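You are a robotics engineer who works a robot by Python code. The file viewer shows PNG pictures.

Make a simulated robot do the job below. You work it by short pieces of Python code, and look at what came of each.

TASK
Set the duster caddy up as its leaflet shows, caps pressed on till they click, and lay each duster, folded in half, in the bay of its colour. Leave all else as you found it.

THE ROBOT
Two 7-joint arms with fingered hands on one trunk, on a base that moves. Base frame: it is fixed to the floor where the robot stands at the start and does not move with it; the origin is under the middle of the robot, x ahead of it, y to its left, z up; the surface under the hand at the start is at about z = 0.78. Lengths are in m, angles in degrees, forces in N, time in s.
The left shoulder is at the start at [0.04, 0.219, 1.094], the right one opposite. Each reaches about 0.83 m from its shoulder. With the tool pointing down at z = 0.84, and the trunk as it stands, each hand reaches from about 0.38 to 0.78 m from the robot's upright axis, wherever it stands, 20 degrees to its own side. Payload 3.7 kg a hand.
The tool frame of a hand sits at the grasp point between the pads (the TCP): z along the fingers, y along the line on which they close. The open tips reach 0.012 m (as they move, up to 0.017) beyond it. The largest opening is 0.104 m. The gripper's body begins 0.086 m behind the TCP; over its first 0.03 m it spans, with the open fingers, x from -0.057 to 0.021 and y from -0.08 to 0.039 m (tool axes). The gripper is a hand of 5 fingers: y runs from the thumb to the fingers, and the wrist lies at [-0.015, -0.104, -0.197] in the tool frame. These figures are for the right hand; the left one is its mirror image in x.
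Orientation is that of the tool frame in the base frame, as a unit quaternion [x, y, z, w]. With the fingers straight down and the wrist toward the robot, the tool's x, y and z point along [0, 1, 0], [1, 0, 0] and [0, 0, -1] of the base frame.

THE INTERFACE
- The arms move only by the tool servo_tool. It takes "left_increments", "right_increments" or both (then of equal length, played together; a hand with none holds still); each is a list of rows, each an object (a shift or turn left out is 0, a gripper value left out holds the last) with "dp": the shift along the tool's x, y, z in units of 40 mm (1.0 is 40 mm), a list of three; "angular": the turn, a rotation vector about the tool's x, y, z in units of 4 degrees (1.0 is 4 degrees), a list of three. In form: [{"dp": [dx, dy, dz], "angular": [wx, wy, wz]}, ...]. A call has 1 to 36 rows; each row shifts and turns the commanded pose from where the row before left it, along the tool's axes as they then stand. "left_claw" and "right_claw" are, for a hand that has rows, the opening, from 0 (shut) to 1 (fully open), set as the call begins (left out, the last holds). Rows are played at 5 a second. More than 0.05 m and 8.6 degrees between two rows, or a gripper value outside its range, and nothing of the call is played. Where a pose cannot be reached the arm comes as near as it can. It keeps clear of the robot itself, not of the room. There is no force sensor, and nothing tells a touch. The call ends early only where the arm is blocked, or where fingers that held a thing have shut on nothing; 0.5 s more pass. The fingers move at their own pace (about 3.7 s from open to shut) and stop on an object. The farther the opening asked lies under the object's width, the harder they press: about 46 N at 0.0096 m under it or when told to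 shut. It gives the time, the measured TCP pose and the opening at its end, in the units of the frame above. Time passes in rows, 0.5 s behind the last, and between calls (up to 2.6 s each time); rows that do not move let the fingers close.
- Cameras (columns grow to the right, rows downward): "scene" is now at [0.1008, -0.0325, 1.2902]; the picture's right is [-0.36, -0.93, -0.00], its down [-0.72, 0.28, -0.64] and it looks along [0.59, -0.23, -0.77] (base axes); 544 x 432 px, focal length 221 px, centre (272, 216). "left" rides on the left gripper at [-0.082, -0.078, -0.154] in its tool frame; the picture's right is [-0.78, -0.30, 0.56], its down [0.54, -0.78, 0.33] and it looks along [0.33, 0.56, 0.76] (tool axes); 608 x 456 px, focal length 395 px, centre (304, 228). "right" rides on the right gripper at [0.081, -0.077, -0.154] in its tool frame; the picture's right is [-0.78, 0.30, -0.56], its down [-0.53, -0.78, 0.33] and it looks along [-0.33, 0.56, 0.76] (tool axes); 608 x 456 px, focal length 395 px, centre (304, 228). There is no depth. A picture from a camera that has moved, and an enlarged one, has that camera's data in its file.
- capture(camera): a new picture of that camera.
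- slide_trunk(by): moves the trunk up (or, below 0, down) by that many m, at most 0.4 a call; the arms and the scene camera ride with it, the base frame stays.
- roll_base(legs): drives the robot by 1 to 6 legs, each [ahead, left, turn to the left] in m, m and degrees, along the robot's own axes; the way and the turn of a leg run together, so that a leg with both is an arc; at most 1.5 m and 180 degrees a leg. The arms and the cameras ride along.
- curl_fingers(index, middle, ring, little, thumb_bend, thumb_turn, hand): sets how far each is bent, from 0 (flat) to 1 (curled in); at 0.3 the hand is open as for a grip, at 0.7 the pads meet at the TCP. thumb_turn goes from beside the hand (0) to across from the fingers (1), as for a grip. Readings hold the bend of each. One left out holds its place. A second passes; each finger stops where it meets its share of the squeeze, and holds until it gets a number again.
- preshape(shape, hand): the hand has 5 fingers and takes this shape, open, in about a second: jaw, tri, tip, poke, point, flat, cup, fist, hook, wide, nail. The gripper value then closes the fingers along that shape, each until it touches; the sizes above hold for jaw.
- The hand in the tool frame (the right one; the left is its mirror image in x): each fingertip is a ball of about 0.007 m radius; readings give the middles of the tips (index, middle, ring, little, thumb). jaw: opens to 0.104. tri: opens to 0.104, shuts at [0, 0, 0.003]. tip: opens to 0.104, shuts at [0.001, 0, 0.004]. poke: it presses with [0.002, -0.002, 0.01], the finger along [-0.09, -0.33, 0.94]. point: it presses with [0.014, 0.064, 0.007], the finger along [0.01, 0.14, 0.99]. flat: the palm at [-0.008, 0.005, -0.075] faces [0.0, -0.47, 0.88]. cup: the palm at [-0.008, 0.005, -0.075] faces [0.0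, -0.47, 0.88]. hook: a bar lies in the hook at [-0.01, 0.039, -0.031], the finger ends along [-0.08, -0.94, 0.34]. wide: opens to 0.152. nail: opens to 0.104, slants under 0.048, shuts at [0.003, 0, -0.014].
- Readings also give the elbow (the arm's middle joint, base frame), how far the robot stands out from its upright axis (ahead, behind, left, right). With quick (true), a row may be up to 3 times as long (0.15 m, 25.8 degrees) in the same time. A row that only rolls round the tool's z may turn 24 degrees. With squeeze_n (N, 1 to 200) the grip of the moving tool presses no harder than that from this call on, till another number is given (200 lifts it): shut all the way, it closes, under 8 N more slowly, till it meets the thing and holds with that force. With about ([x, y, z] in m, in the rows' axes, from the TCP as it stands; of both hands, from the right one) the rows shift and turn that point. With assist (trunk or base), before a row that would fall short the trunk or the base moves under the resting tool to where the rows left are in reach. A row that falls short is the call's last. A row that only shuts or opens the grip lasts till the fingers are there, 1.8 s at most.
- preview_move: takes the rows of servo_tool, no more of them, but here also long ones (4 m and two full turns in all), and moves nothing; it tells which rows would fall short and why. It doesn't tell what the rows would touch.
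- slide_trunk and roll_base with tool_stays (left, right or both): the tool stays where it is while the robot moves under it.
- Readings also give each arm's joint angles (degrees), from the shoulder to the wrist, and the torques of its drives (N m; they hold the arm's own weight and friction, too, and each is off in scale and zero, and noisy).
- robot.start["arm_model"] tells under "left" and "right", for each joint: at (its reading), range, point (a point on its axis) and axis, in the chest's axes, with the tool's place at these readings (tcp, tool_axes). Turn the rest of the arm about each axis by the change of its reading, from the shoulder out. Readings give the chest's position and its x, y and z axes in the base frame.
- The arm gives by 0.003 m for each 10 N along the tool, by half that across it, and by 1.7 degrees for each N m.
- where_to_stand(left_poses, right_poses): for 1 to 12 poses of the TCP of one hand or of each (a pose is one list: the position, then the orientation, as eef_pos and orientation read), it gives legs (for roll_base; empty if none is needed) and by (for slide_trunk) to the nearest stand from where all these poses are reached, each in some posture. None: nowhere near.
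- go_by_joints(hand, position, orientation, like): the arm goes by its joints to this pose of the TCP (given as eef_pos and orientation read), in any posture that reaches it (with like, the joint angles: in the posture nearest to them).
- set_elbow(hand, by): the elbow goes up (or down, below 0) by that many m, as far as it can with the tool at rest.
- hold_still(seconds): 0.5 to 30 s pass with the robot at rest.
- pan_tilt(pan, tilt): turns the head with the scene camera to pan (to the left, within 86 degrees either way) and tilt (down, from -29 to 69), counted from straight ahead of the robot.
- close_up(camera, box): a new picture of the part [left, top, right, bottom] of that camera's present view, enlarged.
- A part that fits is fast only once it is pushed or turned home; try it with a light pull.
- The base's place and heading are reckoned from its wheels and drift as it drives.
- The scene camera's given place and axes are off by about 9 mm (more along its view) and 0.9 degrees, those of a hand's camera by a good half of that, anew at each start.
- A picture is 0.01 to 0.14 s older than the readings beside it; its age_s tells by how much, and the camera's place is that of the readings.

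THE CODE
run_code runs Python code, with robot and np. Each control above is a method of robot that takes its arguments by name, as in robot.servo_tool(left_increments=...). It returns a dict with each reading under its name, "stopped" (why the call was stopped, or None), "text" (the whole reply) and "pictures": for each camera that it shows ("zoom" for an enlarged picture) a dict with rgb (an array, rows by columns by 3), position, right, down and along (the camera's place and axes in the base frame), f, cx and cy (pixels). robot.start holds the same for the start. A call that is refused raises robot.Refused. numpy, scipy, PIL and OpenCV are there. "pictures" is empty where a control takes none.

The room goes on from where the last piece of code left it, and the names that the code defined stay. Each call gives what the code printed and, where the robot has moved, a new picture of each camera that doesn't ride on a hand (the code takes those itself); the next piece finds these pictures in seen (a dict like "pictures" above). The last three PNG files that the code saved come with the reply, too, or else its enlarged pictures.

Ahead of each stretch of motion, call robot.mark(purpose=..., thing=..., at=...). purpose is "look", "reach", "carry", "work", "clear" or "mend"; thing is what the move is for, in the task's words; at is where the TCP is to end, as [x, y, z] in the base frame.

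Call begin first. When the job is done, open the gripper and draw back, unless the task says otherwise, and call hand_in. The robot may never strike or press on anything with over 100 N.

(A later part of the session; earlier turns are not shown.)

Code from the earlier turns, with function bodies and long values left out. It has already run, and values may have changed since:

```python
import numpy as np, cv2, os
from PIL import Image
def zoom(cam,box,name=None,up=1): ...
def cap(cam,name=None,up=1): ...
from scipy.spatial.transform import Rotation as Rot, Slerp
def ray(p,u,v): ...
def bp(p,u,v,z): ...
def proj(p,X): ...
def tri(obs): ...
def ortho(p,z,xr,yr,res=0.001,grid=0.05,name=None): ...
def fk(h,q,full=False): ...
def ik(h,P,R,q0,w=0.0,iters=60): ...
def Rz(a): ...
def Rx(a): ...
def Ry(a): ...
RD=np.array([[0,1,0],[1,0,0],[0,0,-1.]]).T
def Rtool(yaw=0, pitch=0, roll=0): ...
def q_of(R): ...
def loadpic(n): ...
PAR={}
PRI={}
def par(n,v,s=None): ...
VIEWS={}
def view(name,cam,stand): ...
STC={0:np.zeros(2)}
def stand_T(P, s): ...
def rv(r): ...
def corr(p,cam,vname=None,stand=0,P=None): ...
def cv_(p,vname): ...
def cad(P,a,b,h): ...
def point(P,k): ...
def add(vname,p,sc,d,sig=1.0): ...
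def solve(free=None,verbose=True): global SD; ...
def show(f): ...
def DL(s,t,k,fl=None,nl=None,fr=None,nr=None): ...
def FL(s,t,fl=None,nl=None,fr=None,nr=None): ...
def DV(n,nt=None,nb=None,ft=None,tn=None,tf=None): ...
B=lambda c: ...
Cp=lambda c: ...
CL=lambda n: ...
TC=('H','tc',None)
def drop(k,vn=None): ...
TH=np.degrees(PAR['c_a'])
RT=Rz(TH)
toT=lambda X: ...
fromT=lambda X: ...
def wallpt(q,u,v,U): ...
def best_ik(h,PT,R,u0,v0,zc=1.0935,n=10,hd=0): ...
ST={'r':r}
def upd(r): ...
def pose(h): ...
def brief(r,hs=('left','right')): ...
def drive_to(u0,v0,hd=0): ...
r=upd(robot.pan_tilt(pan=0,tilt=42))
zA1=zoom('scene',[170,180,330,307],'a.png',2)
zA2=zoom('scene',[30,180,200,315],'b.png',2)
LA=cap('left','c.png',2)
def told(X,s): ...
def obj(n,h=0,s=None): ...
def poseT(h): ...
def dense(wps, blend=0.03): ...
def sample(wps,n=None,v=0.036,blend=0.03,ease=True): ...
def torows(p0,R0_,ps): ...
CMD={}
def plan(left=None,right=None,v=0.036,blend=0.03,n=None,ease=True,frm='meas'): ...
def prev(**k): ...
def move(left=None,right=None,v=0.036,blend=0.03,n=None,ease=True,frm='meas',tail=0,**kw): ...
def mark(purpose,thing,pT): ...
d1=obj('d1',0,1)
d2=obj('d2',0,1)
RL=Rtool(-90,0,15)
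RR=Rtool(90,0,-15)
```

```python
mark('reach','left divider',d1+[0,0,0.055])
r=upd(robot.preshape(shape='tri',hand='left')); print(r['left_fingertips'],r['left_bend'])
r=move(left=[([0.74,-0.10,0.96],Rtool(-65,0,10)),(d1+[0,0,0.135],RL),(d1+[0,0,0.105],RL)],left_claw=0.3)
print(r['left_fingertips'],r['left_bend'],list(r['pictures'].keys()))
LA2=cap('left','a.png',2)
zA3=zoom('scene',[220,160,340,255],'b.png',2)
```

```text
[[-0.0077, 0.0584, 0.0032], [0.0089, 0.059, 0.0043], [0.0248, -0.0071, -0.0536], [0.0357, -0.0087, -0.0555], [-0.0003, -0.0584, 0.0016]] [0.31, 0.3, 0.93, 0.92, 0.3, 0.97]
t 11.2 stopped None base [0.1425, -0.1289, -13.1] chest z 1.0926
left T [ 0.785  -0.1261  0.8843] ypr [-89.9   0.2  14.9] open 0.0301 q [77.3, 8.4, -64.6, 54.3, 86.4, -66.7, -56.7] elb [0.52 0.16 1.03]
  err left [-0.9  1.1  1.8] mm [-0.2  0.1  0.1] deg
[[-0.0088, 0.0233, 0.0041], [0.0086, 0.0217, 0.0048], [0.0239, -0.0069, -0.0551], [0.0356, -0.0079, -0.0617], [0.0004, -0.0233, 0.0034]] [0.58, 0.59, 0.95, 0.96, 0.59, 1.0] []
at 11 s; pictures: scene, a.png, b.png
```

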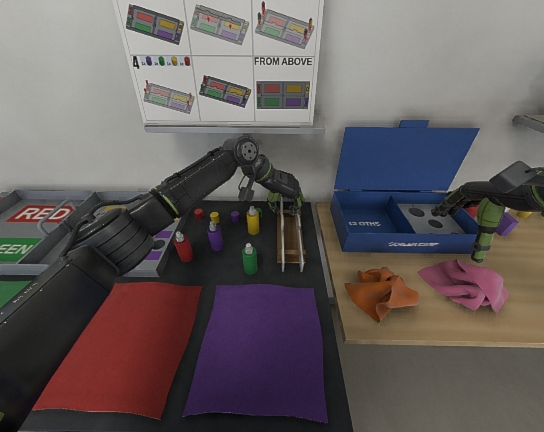

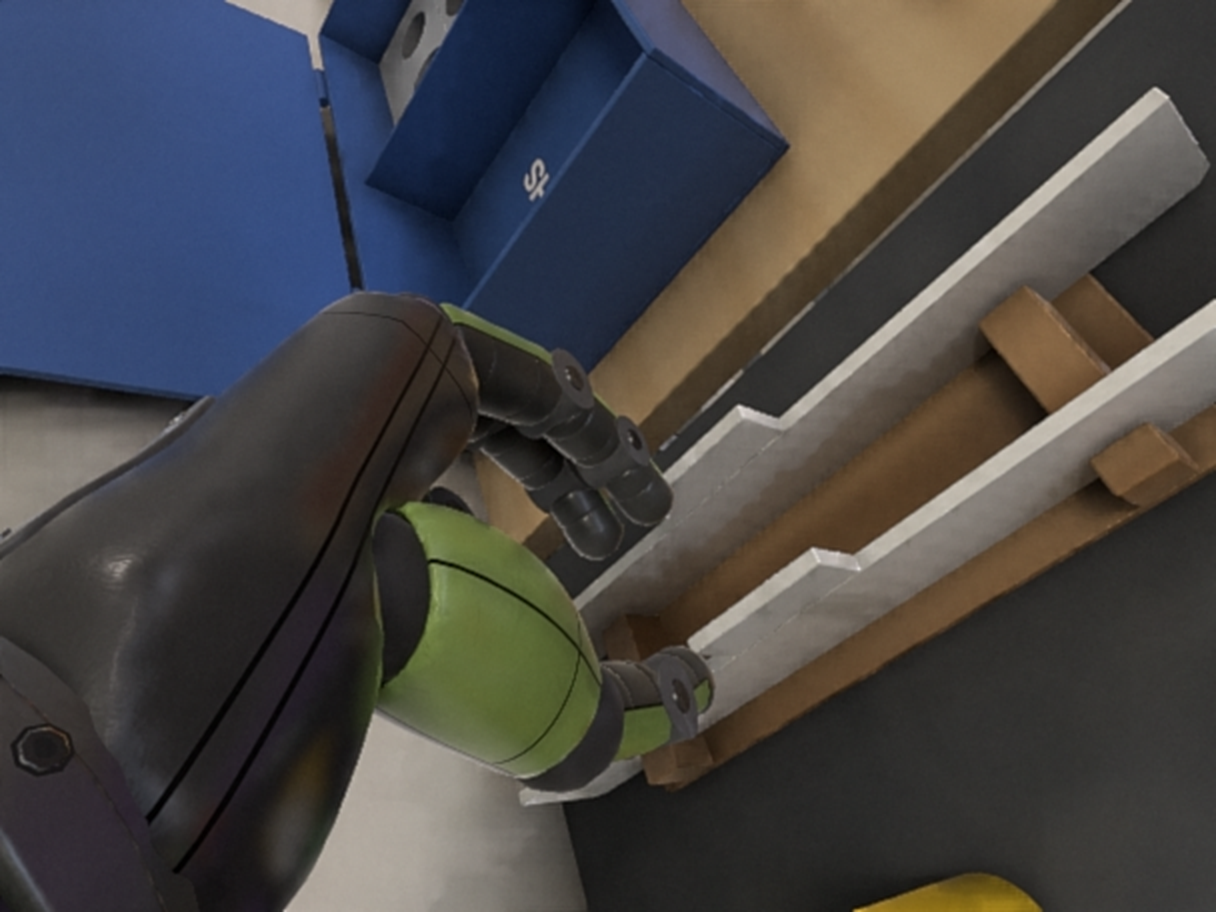

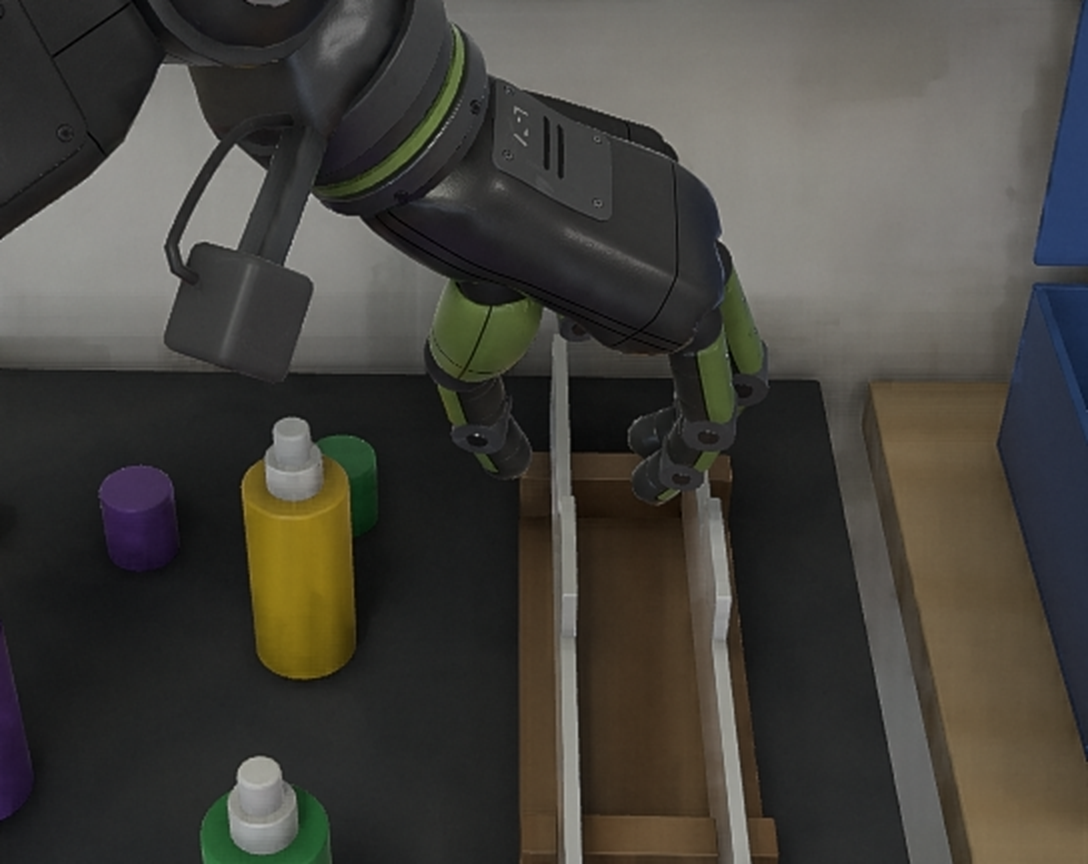

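```python
view('LA2','left',1); view('SA2','scene',1)
add('LA2',LA2,2,{**DV('d1',None,None,(523,797),(816,555),(693,647)),**DV('d2',(1161,93),(1203,156),None,(743,411))},1.0)
add('SA2',zA3,2,{B('Y'):(292,428),B('G'):(260,770),Cp('P'):(136,487),TC:(821,381),**DV('d1',None,None,(559,335),(569,596),(567,497)),**DV('d2',None,None,None,(722,598),(713,500))})
solve(verbose=1); show(lambda n:n[:2] in('m_','s1') or n.startswith('v_LA2') or n in ['zt'])
def tipsW(h,r=None):
    r=r or ST['r']; p=np.array(r[h+'_eef_pos']); R=Rot.from_quat(r[h+'_orientation']).as_matrix()
    return np.array(r[h+'_fingertips'])@R.T+p
def overlay(p,q,pts,name,up=2,rad=0.007,lines=(),col=(0,255,255)):
    im=np.array(Image.fromarray(p['rgb']).resize((int(p['rgb'].shape[1]*up),int(p['rgb'].shape[0]*up)),Image.LANCZOS))
    for X in pts:
        uv=proj(q,X)*up; zc=(np.array(X)-q['position'])@q['along']
        if zc>0 and np.abs(uv).max()<5000: cv2.circle(im,tuple(np.round(uv*8).astype(int).tolist()),max(8,int(rad*q['f']*up/zc*8)),col,1,cv2.LINE_AA,3)
    for L in lines:
        L=np.array(L)
        if (((L-q['position'])@q['along'])>0.01).all(): cv2.polylines(im,[np.round(proj(q,L)*up*8).astype(np.int32)],False,col,1,cv2.LINE_AA,3)
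    Image.fromarray(im).save(name)
tp=tipsW('left')[[0,1,4]]
overlay(LA2,corr(LA2,'left'),tp,'a.png'); overlay(zA3,corr(zA3,'scene'),tp,'b.png')
print('d1',obj('d1',0,1),np.degrees(PAR['d1_a']-PAR['s1_a'])-TH)
qq=corr(LA2,'left'); print('hand-cam only tab near top',toT(bp(qq,816/2,555/2,PAR['zt']+PAR['dv0']+PAR['dvH'])),toT(told(point(PAR,('DV','d1',-1,'tab')),1)))
```

```text
SA2 9 rms 0.65 []
m_scene_r0=0.0159(0.0017), m_scene_t0=0.0038(0.0013), m_scene_r1=-0.0096(0.0020), m_scene_t1=0.0021(0.0016), m_scene_r2=-0.0181(0.0019), m_scene_t2=0.0104(0.0015), m_left_r0=0.0010(0.0030), m_left_t0=-0.0056(0.0017), m_left_r1=-0.0046(0.0027), m_left_t1=0.0017(0.0014), m_left_r2=0.0078(0.0028), m_left_t2=-0.0039(0.0019), m_right_r0=0.0065(0.0037), m_right_t0=-0.0055(0.0021), m_right_r1=-0.0031(0.0037), m_right_t1=-0.0011(0.0021), m_right_r2=0.0043(0.0037), m_right_t2=0.0034(0.0023), zt=0.7784(0.0029), s1_x=0.0017(0.0013), s1_y=-0.0039(0.0014), s1_a=-0.0006(0.0017), v_LA2_r0=-0.0017(0.0031), v_LA2_t0=-0.0012(0.0014), v_LA2_r1=-0.0028(0.0031), v_LA2_t1=0.0002(0.0017), v_LA2_r2=0.0010(0.0026), v_LA2_t2=0.0013(0.0014)
d1 [ 0.78363634 -0.12445714  0.77835207] 0.050326066671987135
hand-cam only tab near top [ 0.75736187 -0.12375428  0.84275718] [ 0.75936859 -0.12447845  0.84275718]
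at 11 s; pictures: a.png, b.png
```

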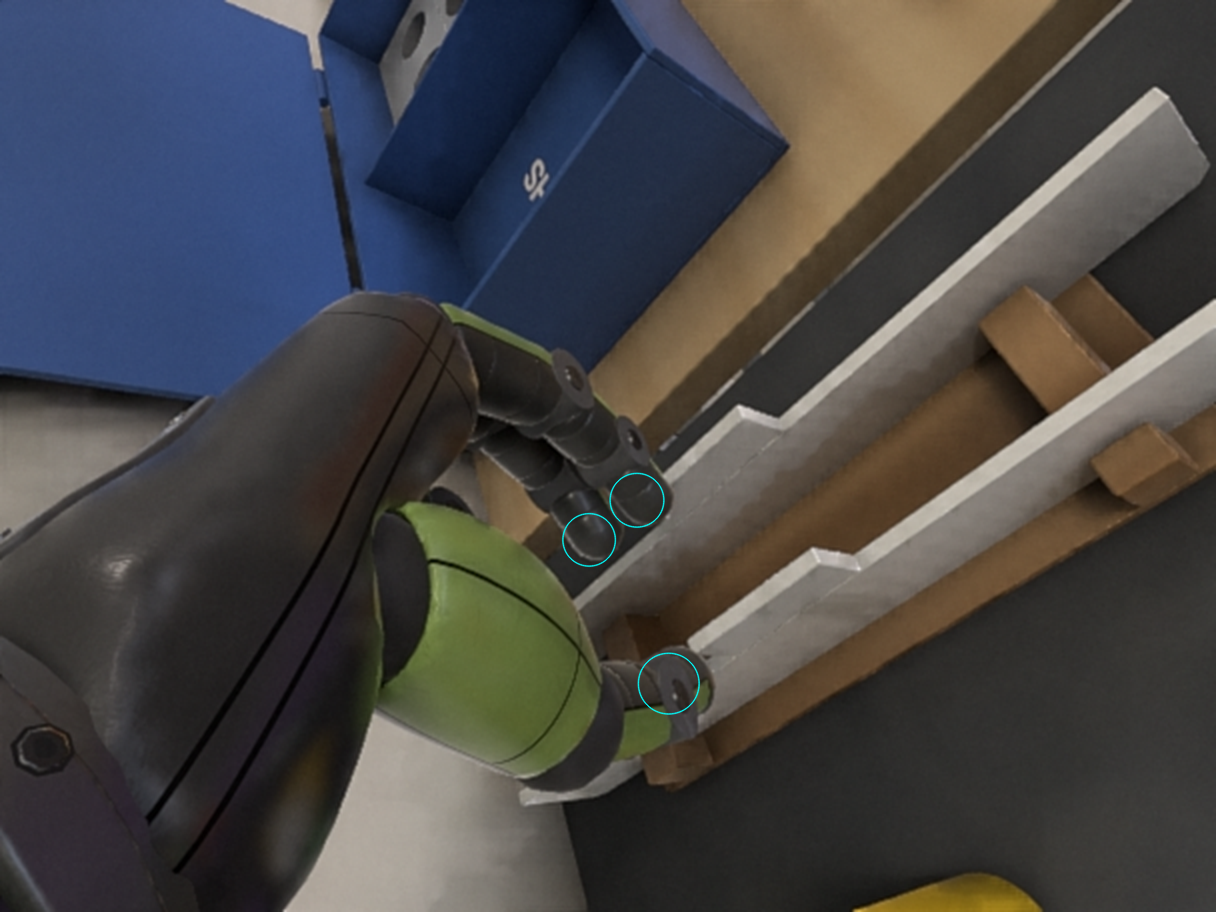

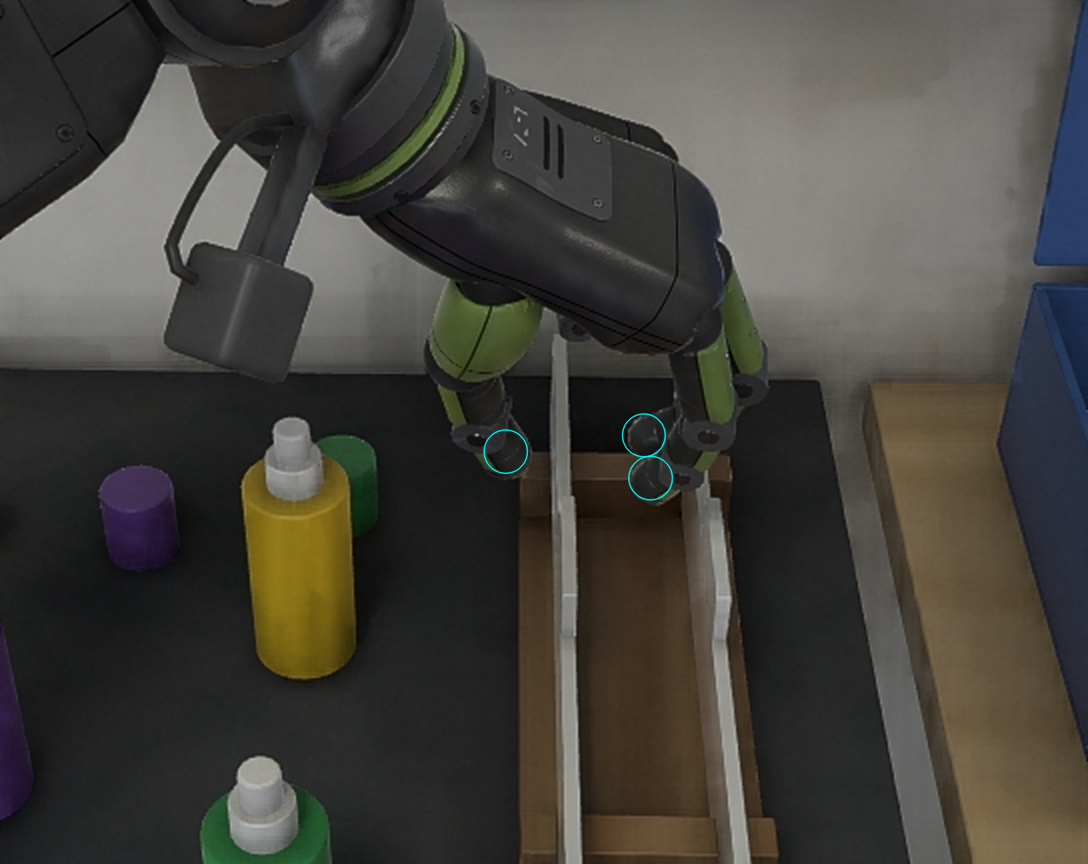

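```python
g1=np.array([0.783,-0.1238,0.8335])
mark('reach','left divider',g1)
r=move(left=[(g1,RL)],left_claw=0.22,v=0.025)
def grip(h,claw,sq=None,n=1):
    kw={h+'_increments':[{'dp':[0,0,0]}]*n,h+'_claw':claw}
    if sq: kw['squeeze_n']=sq
    r=upd(robot.servo_tool(**kw)); brief(r,[h]); print('  tips',np.array(r[h+'_fingertips'])[[0,1,4]].tolist()); return r
r=grip('left',0.0,28)
LA3=cap('left','a.png',2)
zA4=zoom('scene',[230,180,340,267],'b.png',2)
```

```text
t 12.5 stopped None base [0.1424, -0.1289, -13.1] chest z 1.0929
left T [ 0.7807 -0.1287  0.8515] ypr [-90.2   0.3  15.9] open 0.0229 q [73.5, 8.3, -64.8, 54.4, 84.5, -63.4, -58.6] elb [0.51 0.15 1.01]
  err left [-2.3 -4.9 18. ] mm [-0.3 -0.9 -0.2] deg
t 14.2 stopped None base [0.1425, -0.1289, -13.1] chest z 1.0927
left T [ 0.7834 -0.1241  0.8329] ypr [-90.1  -0.3  15. ] open 0.0 q [72.4, 8.3, -65.2, 53.5, 84.4, -63.0, -59.5] elb [0.51 0.15 1.01]
  tips [[-0.0092, 0.0056, 0.0045], [0.0092, 0.0055, 0.0042], [0.0004, -0.0064, 0.0015]]
at 14 s; pictures: scene, a.png, b.png
```

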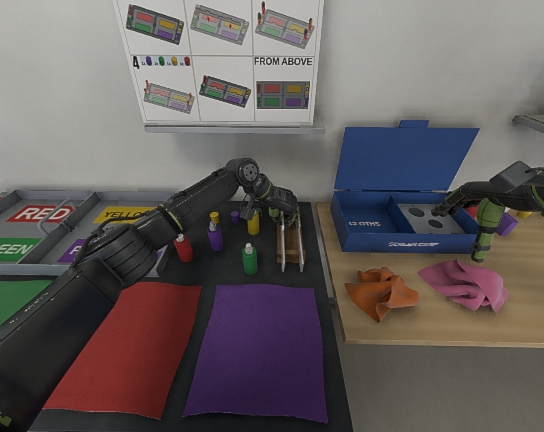

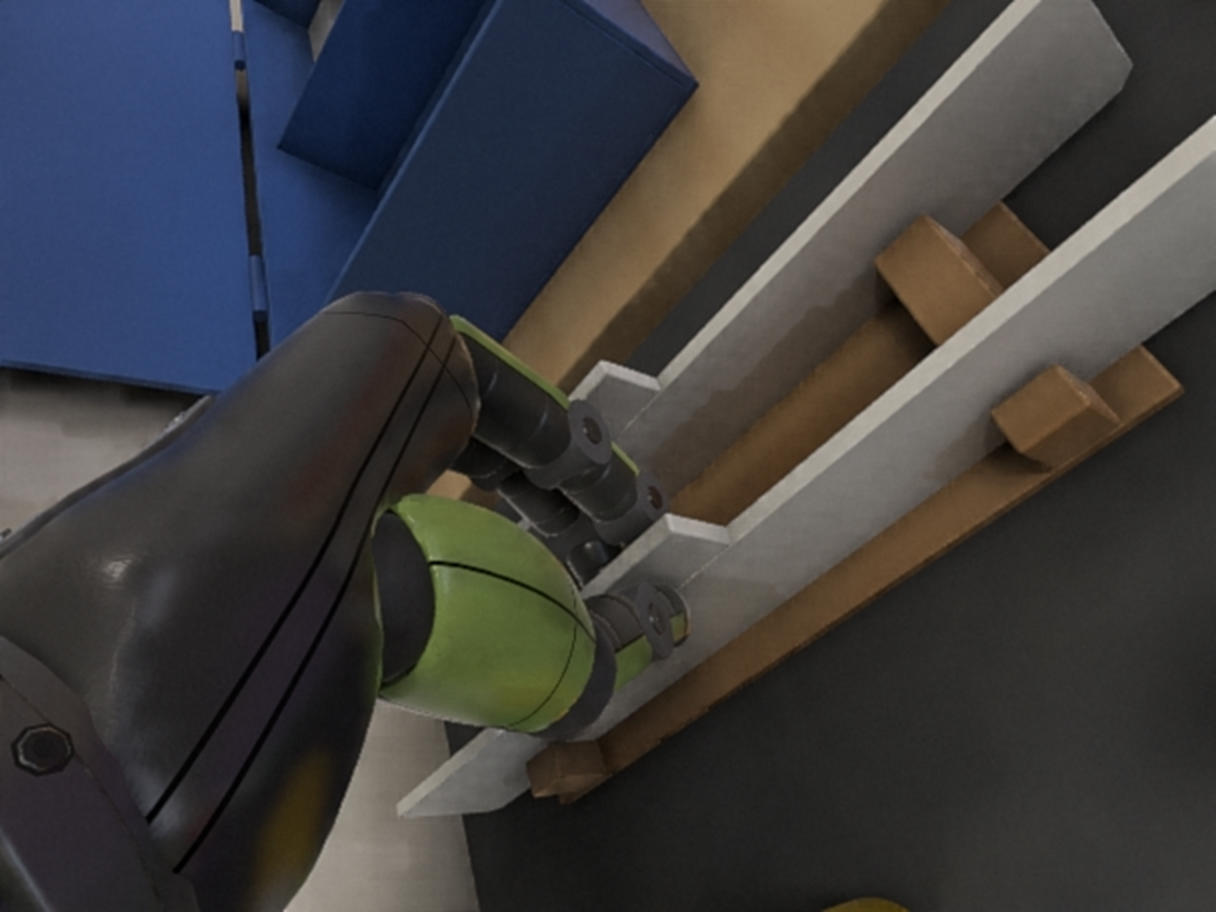

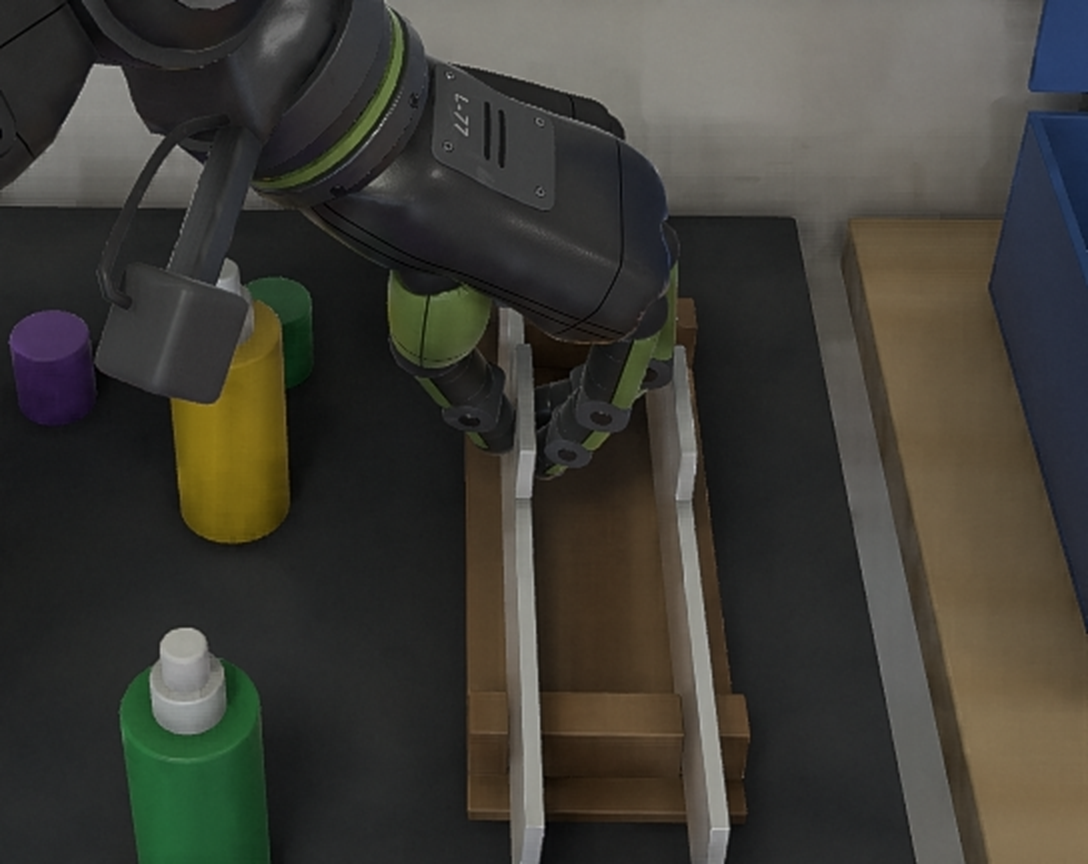

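```python
RL0=Rtool(0,0,15)
mark('carry','left divider',[0.75,0.10,0.96])
wp=[(g1+[0,0,0.075],RL),([0.77,-0.10,0.96],Rtool(-80,0,15)),([0.75,0.10,0.96],RL0)]
prev(left=wp,v=0.032)
r=move(left=wp,v=0.032)
print(r['left_fingertips'])
LA4=cap('left','a.png',2)
zA5=zoom('scene',[80,130,290,297],'b.png',2)
# joint-space way for the right arm
qa=np.array(r['right_joint angles']); 
C=np.array(r['chest axes']).T; cp=np.array(r['chest position'])
Pt=fromT([0.783,-0.1745,0.885]); Rt_=RT@RR
qb,e,el=ik('right',C.T@(Pt-cp),C.T@Rt_,[67,19,-54,58,84,-71,-69]); print(qb,e)
for s in np.linspace(0,1,11):
    P,R_,pts,_=fk('right',qa+(qb-qa)*s,True); print(round(s,1),toT(C@P+cp).round(3),toT(C@pts[3]+cp).round(2),toT(C@R_[:,2]).round(2))
```

```text
18 rows: every row is in reach
left fingertips at the last pose, as now bent (base frame): [[0.756, -0.087, 0.953], [0.76, -0.07, 0.958], [0.747, -0.068, 1.025], [0.749, -0.06, 1.034], [0.746, -0.076, 0.958]]
t 18.3 stopped None base [0.1425, -0.1289, -13.1] chest z 1.0937
left T [0.75   0.1003 0.9598] ypr [ 0.1 -0.2 14.8] open 0.0 q [84.9, 34.8, -71.3, 93.4, 48.5, -93.8, 45.6] elb [0.48 0.29 1.08]
  err left [-0.   0.3 -0.2] mm [-0.2  0.2  0.1] deg
[[-0.0108, 0.0066, 0.0035], [0.0085, 0.0075, 0.004], [0.0251, -0.0042, -0.0659], [0.0368, -0.0052, -0.0708], [0.0014, -0.007, 0.0019]]
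[ 70.95560025  21.29078039 -53.24016865  62.82350262  84.45583432
 -75.24874184 -63.33594855] 0.00011287837984513125
0.0 [ 0.587 -0.448  0.999] [ 0.23 -0.61  1.2 ] [-0.01 -0.01 -1.  ]
0.1 [ 0.598 -0.487  0.99 ] [ 0.22 -0.62  1.16] [ 0.02  0.04 -1.  ]
0.2 [ 0.61  -0.511  0.968] [ 0.22 -0.63  1.11] [ 0.03  0.08 -1.  ]
0.3 [ 0.626 -0.517  0.939] [ 0.24 -0.63  1.06] [ 0.03  0.12 -0.99]
0.4 [ 0.647 -0.504  0.908] [ 0.26 -0.62  1.02] [ 0.02  0.15 -0.99]
0.5 [ 0.673 -0.473  0.881] [ 0.3  -0.6   0.99] [ 0.01  0.17 -0.99]
0.6 [ 0.702 -0.426  0.862] [ 0.34 -0.57  0.97] [ 0.02  0.17 -0.99]
0.7 [ 0.729 -0.369  0.853] [ 0.38 -0.54  0.96] [ 0.04  0.14 -0.99]
0.8 [ 0.753 -0.305  0.855] [ 0.43 -0.5   0.97] [ 0.08  0.1  -0.99]
0.9 [ 0.771 -0.239  0.866] [ 0.46 -0.46  0.98] [ 0.15  0.05 -0.99]
1.0 [ 0.783 -0.175  0.885] [ 0.49 -0.41  1.01] [ 0.26 -0.   -0.97]
at 18 s; pictures: scene, a.png, b.png
```

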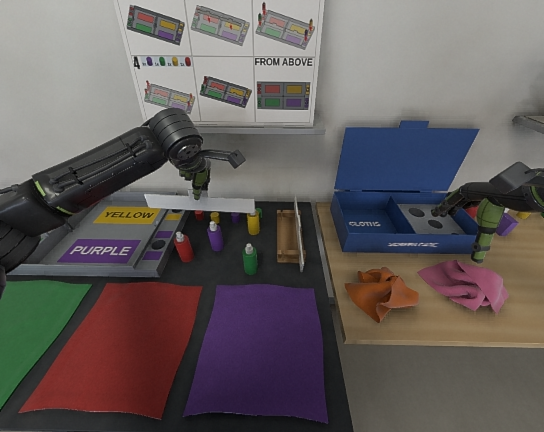

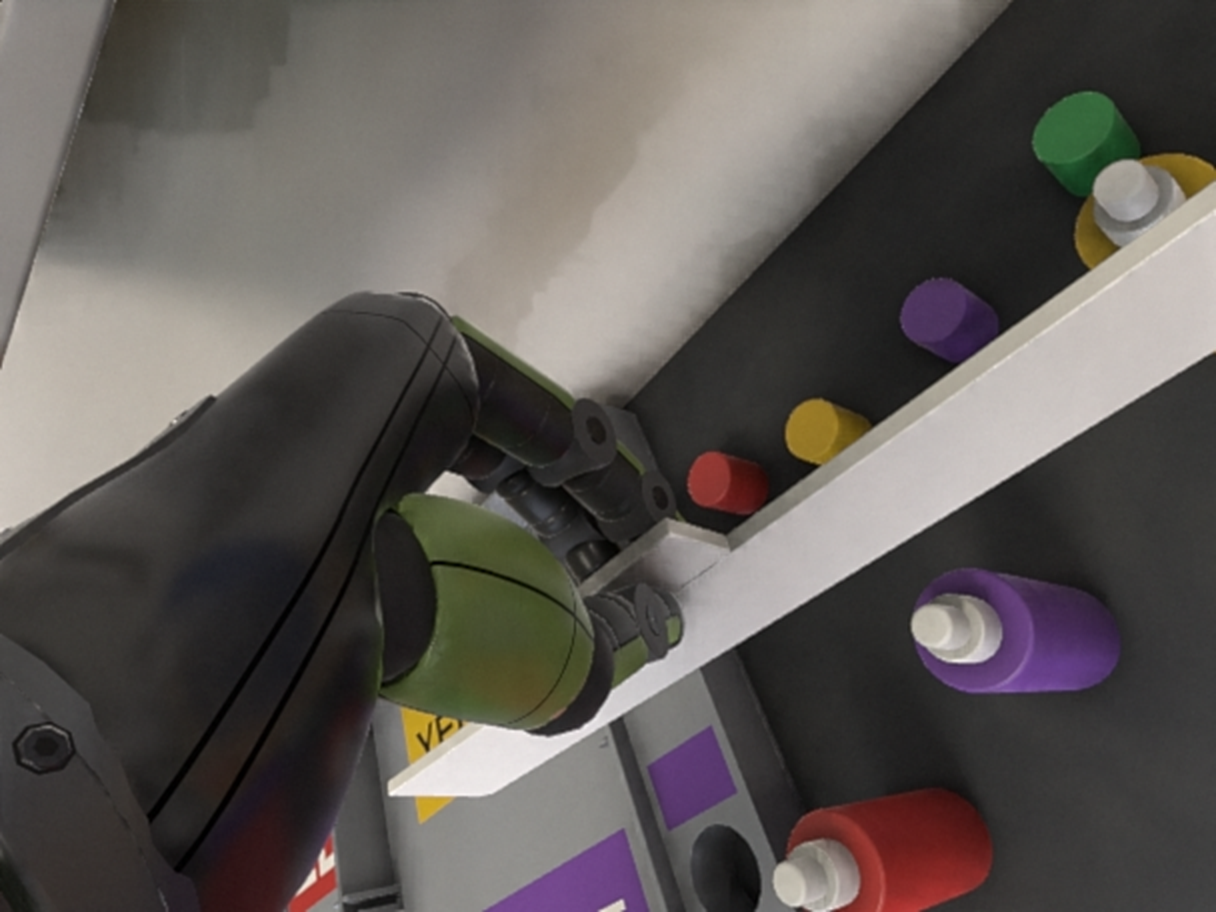

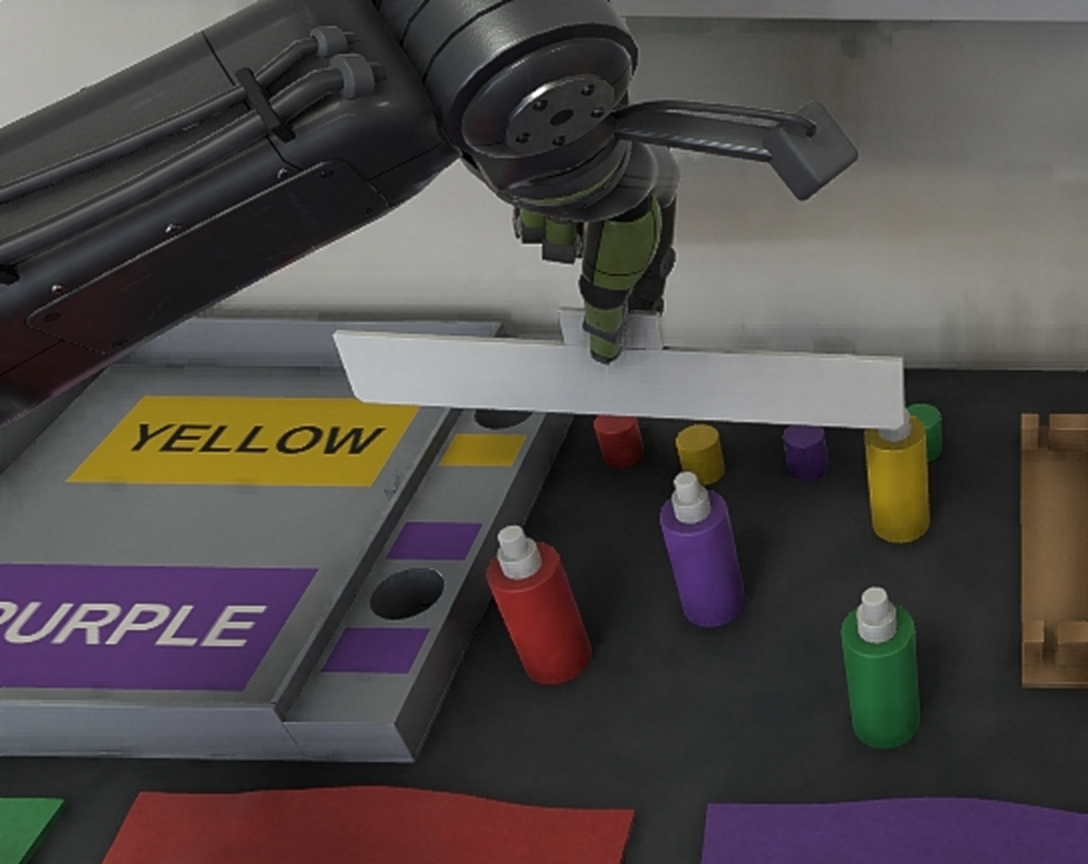

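```python
def jpath(h,PT,R,like):
    r=ST['r'];C=np.array(r['chest axes']).T; cp=np.array(r['chest position']); qa=np.array(r[h+'_joint angles'])
    qb,e,el=ik(h,C.T@(fromT(PT)-cp),C.T@RT@R,like); print(qb.round(0),round(e,4))
    for s in np.linspace(0,1,7):
        P,R_,pts,_=fk(h,qa+(qb-qa)*s,True); print('  ',round(s,1),toT(C@P+cp).round(3),toT(C@pts[3]+cp).round(2),toT(C@R_[:,2]).round(2))
    return qb
qb=jpath('right',[0.72,-0.22,0.99],Rtool(75,0,-15),[71,21,-53,63,84,-75,-63])
qb=jpath('right',[0.70,-0.24,0.98],Rtool(60,0,-15),[65,35,-50,85,84,-80,-40])
```

```text
[ 75.  35. -50.  90.  82. -82. -32.] 0.0
   0.0 [ 0.587 -0.448  0.999] [ 0.23 -0.61  1.2 ] [-0.01 -0.01 -1.  ]
   0.2 [ 0.594 -0.485  0.987] [ 0.22 -0.63  1.14] [ 0.02  0.05 -1.  ]
   0.3 [ 0.611 -0.485  0.962] [ 0.24 -0.63  1.07] [ 0.03  0.11 -0.99]
   0.5 [ 0.641 -0.449  0.942] [ 0.28 -0.61  1.02] [ 0.03  0.14 -0.99]
   0.7 [ 0.675 -0.385  0.939] [ 0.34 -0.58  1.  ] [ 0.05  0.12 -0.99]
   0.8 [ 0.704 -0.304  0.957] [ 0.41 -0.54  1.  ] [ 0.11  0.04 -0.99]
   1.0 [ 0.72 -0.22  0.99] [ 0.47 -0.48  1.04] [ 0.25 -0.07 -0.97]
[ 72.  40. -49. 101.  73. -82. -13.] 0.0001
   0.0 [ 0.587 -0.448  0.999] [ 0.23 -0.61  1.2 ] [-0.01 -0.01 -1.  ]
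   0.2 [ 0.591 -0.48   0.985] [ 0.22 -0.63  1.14] [ 0.02  0.04 -1.  ]
   0.3 [ 0.604 -0.478  0.962] [ 0.23 -0.63  1.08] [ 0.03  0.09 -1.  ]
   0.5 [ 0.628 -0.445  0.943] [ 0.27 -0.62  1.03] [ 0.03  0.11 -0.99]
   0.7 [ 0.658 -0.387  0.938] [ 0.33 -0.59  1.  ] [ 0.04  0.08 -1.  ]
   0.8 [ 0.684 -0.315  0.952] [ 0.39 -0.55  1.  ] [ 0.1  -0.   -0.99]
   1.0 [ 0.7  -0.24  0.98] [ 0.45 -0.51  1.03] [ 0.22 -0.13 -0.97]
at 18 s; pictures: none, as the robot has not moved
```

```python
d2=obj('d2',0,1); print(d2)
mark('reach','right divider',d2+[0,0,0.055])
r=upd(robot.preshape(shape='tri',hand='right'))
r=upd(robot.go_by_joints(hand='right',position=fromT([0.72,-0.22,0.99]).tolist(),orientation=q_of(RT@Rtool(75,0,-15)),like=[75,35,-50,90,82,-82,-32])); brief(r)
r=move(right=[(d2+[0,0,0.15],RR),(d2+[0,0,0.10],RR)],right_claw=0.3,squeeze_n=28)
RA2=cap('right','a.png',2)
zA6=zoom('scene',[230,170,350,265],'b.png',2)
```

```text
[ 0.78381039 -0.17456273  0.77835207]
t 22.9 stopped None base [0.1425, -0.1289, -13.1] chest z 1.0935
left T [0.7501 0.1009 0.9597] ypr [-0.  -0.2 14.8] open 0.0 q [85.0, 34.9, -71.3, 93.7, 48.6, -93.9, 45.7] elb [0.47 0.29 1.08]
right T [ 0.7201 -0.2197  0.9893] ypr [ 75.1  -0.  -14.9] open 0.1021 q [74.6, 34.9, -48.4, 90.3, 81.4, -82.7, -32.1] elb [ 0.47 -0.48  1.04]
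t 25.3 stopped None base [0.1425, -0.1289, -13.1] chest z 1.0935
right T [ 0.7843 -0.1752  0.8794] ypr [ 90.   -0.2 -14.8] open 0.0319 q [69.9, 21.0, -51.6, 63.1, 82.9, -76.0, -63.4] elb [ 0.49 -0.41  1.  ]
  err right [ 0.5 -0.7  1. ] mm [-0.2  0.2 -0. ] deg
at 25 s; pictures: scene, a.png, b.png
```

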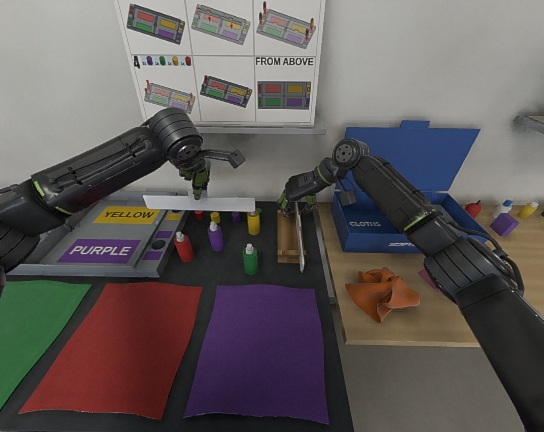

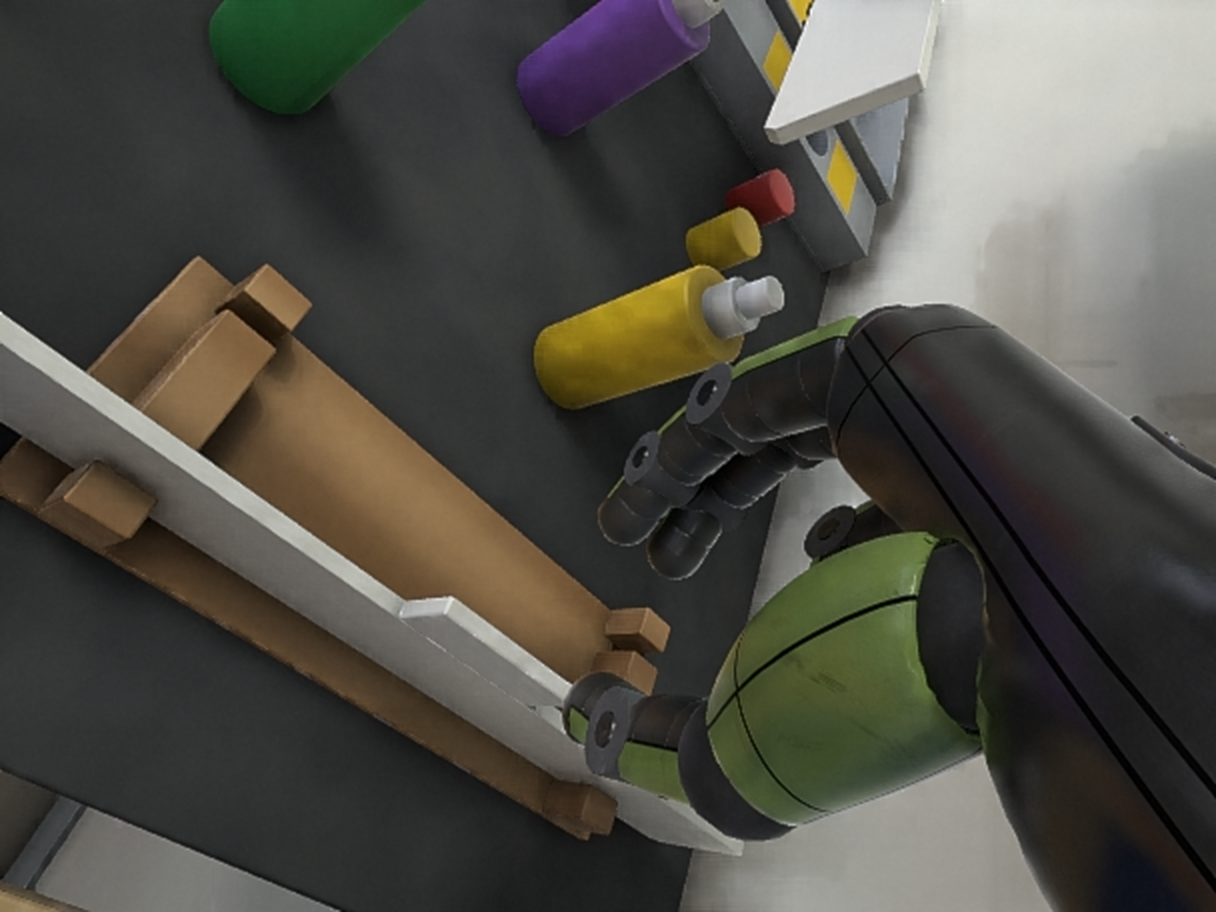

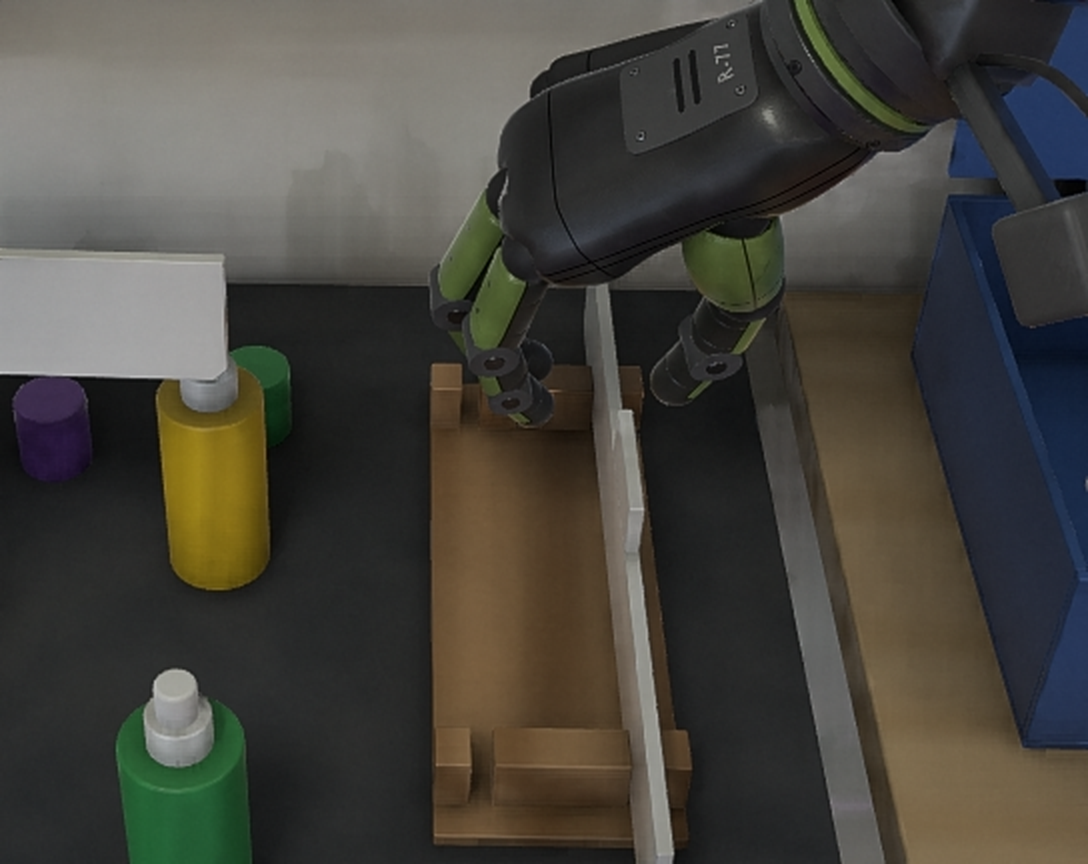

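```python
_point0=point
HV={}   # hand view name -> bare camera dict
def camR(q): return np.array([q['right'],q['down'],q['along']],float).T
def true_of(P,vn,X):
    # point told at X (base frame, rigid with the tool of hand view vn) -> world
    cam,s=VIEWS[vn]; a=corr(HV[vn],cam,None,0,P); b=corr(HV[vn],cam,vn,s,P)
    return b['position']+(np.asarray(X)-a['position'])@camR(a)@camR(b).T
def told_of(P,vn,Xw):
    cam,s=VIEWS[vn]; a=corr(HV[vn],cam,None,0,P); b=corr(HV[vn],cam,vn,s,P)
    return a['position']+(np.asarray(Xw)-b['position'])@camR(b)@camR(a).T
def point(P,k):
    if k[0]=='TIP': return true_of(P,k[1],np.array(k[2]))
    return _point0(P,k)
def TIP(vn,X): return ('TIP',vn,tuple(map(float,X)))
def hview(vn,cam,s,p): view(vn,cam,s); HV[vn]={k:v for k,v in p.items() if k!='rgb'}
hview('LA2','left',1,LA2); hview('RA2','right',1,RA2); view('SA3','scene',1); hview('LA4','left',1,LA4)
tr=tipsW('right')[[0,1,4]]
add('LA2',LA2,2,{TIP('LA2',tp[0]):(645,497),TIP('LA2',tp[1]):(594,530),TIP('LA2',tp[2]):(683,677)},2)
add('SA2',zA3,2,{TIP('LA2',tp[0]):(654,482),TIP('LA2',tp[1]):(649,434),TIP('LA2',tp[2]):(510,456)},2)
add('RA2',RA2,2,{TIP('RA2',tr[0]):(626,517),TIP('RA2',tr[1]):(677,549),TIP('RA2',tr[2]):(595,705)},2)
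add('SA3',zA6,2,{TIP('RA2',tr[0]):(531,407),TIP('RA2',tr[1]):(531,360),TIP('RA2',tr[2]):(672,384)},2)
add('SA3',zA6,2,{B('G'):(175,684),Cp('P'):(50,398),**DV('d2',None,None,None,(636,509),(626,411))})
add('RA2',RA2,2,{B('Y'):(774,294),Cp('Y'):(744,234),Cp('R'):(781,193),('DC',-1,1,1):(876,206),**DV('d2',None,None,(742,848),(447,604))})
add('LA4',LA4,2,{B('Y'):(1120,186),B('P'):(930,626),B('R'):(791,882),Cp('G'):(1078,133),Cp('P'):(935,313),Cp('Y'):(812,430),Cp('R'):(708,479),**DL(-1,-1,1,(648,765),(669,829),(712,726),(737,792))})
solve(verbose=1); show(lambda n:n[:2] in('m_','s1') or n.startswith('v_RA2') or n in ['zt','hb','hc'])
g2=toT(told_of(PAR,'RA2',np.array([PAR['d2_x'],PAR['d2_y'],PAR['zt']+PAR['dv0']+PAR['dvH']])))
print(g2,obj('d2',PAR['dv0']+PAR['dvH'],1))
print('axis',toT(told_of(PAR,'RA2',point(PAR,('DV','d2',1,'top')))-told_of(PAR,'RA2',point(PAR,('DV','d2',-1,'top')))))
```

```text
RA2 6 rms 9.38 [(('DC', -1, 1, 1), [-3.5, 22.6])]
LA4 11 rms 0.70 []
m_scene_r0=0.0154(0.0016), m_scene_t0=0.0042(0.0011), m_scene_r1=-0.0082(0.0017), m_scene_t1=0.0010(0.0012), m_scene_r2=-0.0165(0.0016), m_scene_t2=0.0089(0.0013), m_left_r0=0.0007(0.0026), m_left_t0=-0.0076(0.0007), m_left_r1=-0.0044(0.0024), m_left_t1=0.0022(0.0007), m_left_r2=0.0086(0.0025), m_left_t2=-0.0057(0.0012), m_right_r0=0.0042(0.0030), m_right_t0=-0.0044(0.0008), m_right_r1=-0.0054(0.0030), m_right_t1=-0.0004(0.0008), m_right_r2=0.0010(0.0031), m_right_t2=0.0016(0.0014), zt=0.7800(0.0018), hb=0.0992(0.0009), hc=0.0262(0.0010), s1_x=0.0012(0.0010), s1_y=-0.0043(0.0012), s1_a=0.0004(0.0015), v_RA2_r0=0.0051(0.0028), v_RA2_t0=0.0027(0.0011), v_RA2_r1=-0.0006(0.0028), v_RA2_t1=-0.0071(0.0011), v_RA2_r2=-0.0050(0.0029), v_RA2_t2=0.0049(0.0013)
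[ 0.78339979 -0.18593158  0.84396322] [ 0.78296785 -0.17602279  0.84413037]
axis [ 2.90414588e-01 -2.19992530e-03 -2.07887907e-04]
at 25 s; pictures: none, as the robot has not moved
```

```python
drop(('DC',-1,1,1),'RA2'); add('RA2',RA2,2,{('DC',-1,1,1):(866,256),('DC',-1,1,0):(826,271)})
for n in PRI:
    if n.startswith('v_') and VIEWS[n.split('_')[1]][0]!='scene' and '_t' in n: PRI[n]=(0,0.003)
def view(name,cam,stand):
    VIEWS[name]=(cam,stand)
    sr,stt=(0.08,0.0006) if cam=='scene' else (0.3,0.003)
    for i in range(3): par(f'v_{name}_r{i}',0,np.radians(sr)); par(f'v_{name}_t{i}',0,stt)
    if stand!=0:
        par(f's{stand}_x',0,0.02);par(f's{stand}_y',0,0.02);par(f's{stand}_a',0,np.radians(1.5))
solve(verbose=1); show(lambda n:n[:2] in('m_','s1') or n in ['zt','hb','hc'])
g2=toT(told_of(PAR,'RA2',np.array([PAR['d2_x'],PAR['d2_y'],PAR['zt']+PAR['dv0']+PAR['dvH']])))
ax=toT(told_of(PAR,'RA2',point(PAR,('DV','d2',1,'top')))-told_of(PAR,'RA2',point(PAR,('DV','d2',-1,'top'))))
print(g2,ax)
def offs(vn):
    cam,s=VIEWS[vn]; a=corr(HV[vn],cam); X=a['position']+0.19*a['along']
    return ((toT(told(true_of(PAR,vn,X),s))-toT(X))*1000).round(1)
print([(vn,offs(vn)) for vn in HV])
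assert abs(g2[1]+0.184)<0.005
g2=g2+[0,0,-0.0095]; RR2=Rz(np.degrees(np.arctan2(ax[1],ax[0])))@RR
mark('reach','right divider',g2)
r=move(right=[(g2+[0,0,0.025],RR2),(g2,RR2)],right_claw=0.26,v=0.02,tail=1)
r=grip('right',0.0,28)
RA3=cap('right','a.png',2)
```

```text
RA2 2 rms 1.24 []
m_scene_r0=0.0156(0.0016), m_scene_t0=0.0040(0.0013), m_scene_r1=-0.0082(0.0019), m_scene_t1=0.0012(0.0014), m_scene_r2=-0.0166(0.0017), m_scene_t2=0.0098(0.0014), m_left_r0=0.0013(0.0027), m_left_t0=-0.0078(0.0007), m_left_r1=-0.0040(0.0025), m_left_t1=0.0027(0.0008), m_left_r2=0.0088(0.0026), m_left_t2=-0.0047(0.0014), m_right_r0=0.0070(0.0030), m_right_t0=-0.0048(0.0008), m_right_r1=-0.0037(0.0029), m_right_t1=0.0002(0.0009), m_right_r2=0.0006(0.0031), m_right_t2=0.0006(0.0015), zt=0.7806(0.0021), hb=0.0988(0.0009), hc=0.0265(0.0009), s1_x=0.0008(0.0011), s1_y=-0.0039(0.0013), s1_a=0.0003(0.0016)
[ 0.78278628 -0.18648337  0.84470249] [ 0.28974214 -0.00210109 -0.0004974 ]
[('LA2', array([-0.1, -2.7, -0.5])), ('RA2', array([-0.5, 10.8, -0.2])), ('LA4', array([ 1.1, -3.8,  1.3]))]
t 26.4 stopped None base [0.1425, -0.1289, -13.1] chest z 1.0935
right T [ 0.783  -0.1864  0.8354] ypr [ 89.5   0.3 -15.2] open 0.0263 q [64.9, 22.4, -51.4, 63.6, 82.0, -72.1, -66.5] elb [ 0.48 -0.42  0.98]
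  err right [0.2 0.  0.2] mm [ 0.3 -0.3 -0.1] deg
t 28.3 stopped None base [0.1425, -0.1289, -13.1] chest z 1.0935
right T [ 0.7829 -0.1857  0.8356] ypr [ 89.5   0.3 -15.2] open 0.0 q [64.9, 22.4, -51.3, 63.6, 82.0, -72.1, -66.5] elb [ 0.48 -0.42  0.98]
  tips [[0.009, 0.0037, 0.004], [-0.0086, 0.0053, 0.0034], [0.0, -0.0092, 0.0025]]
at 28 s; pictures: scene, a.png
```

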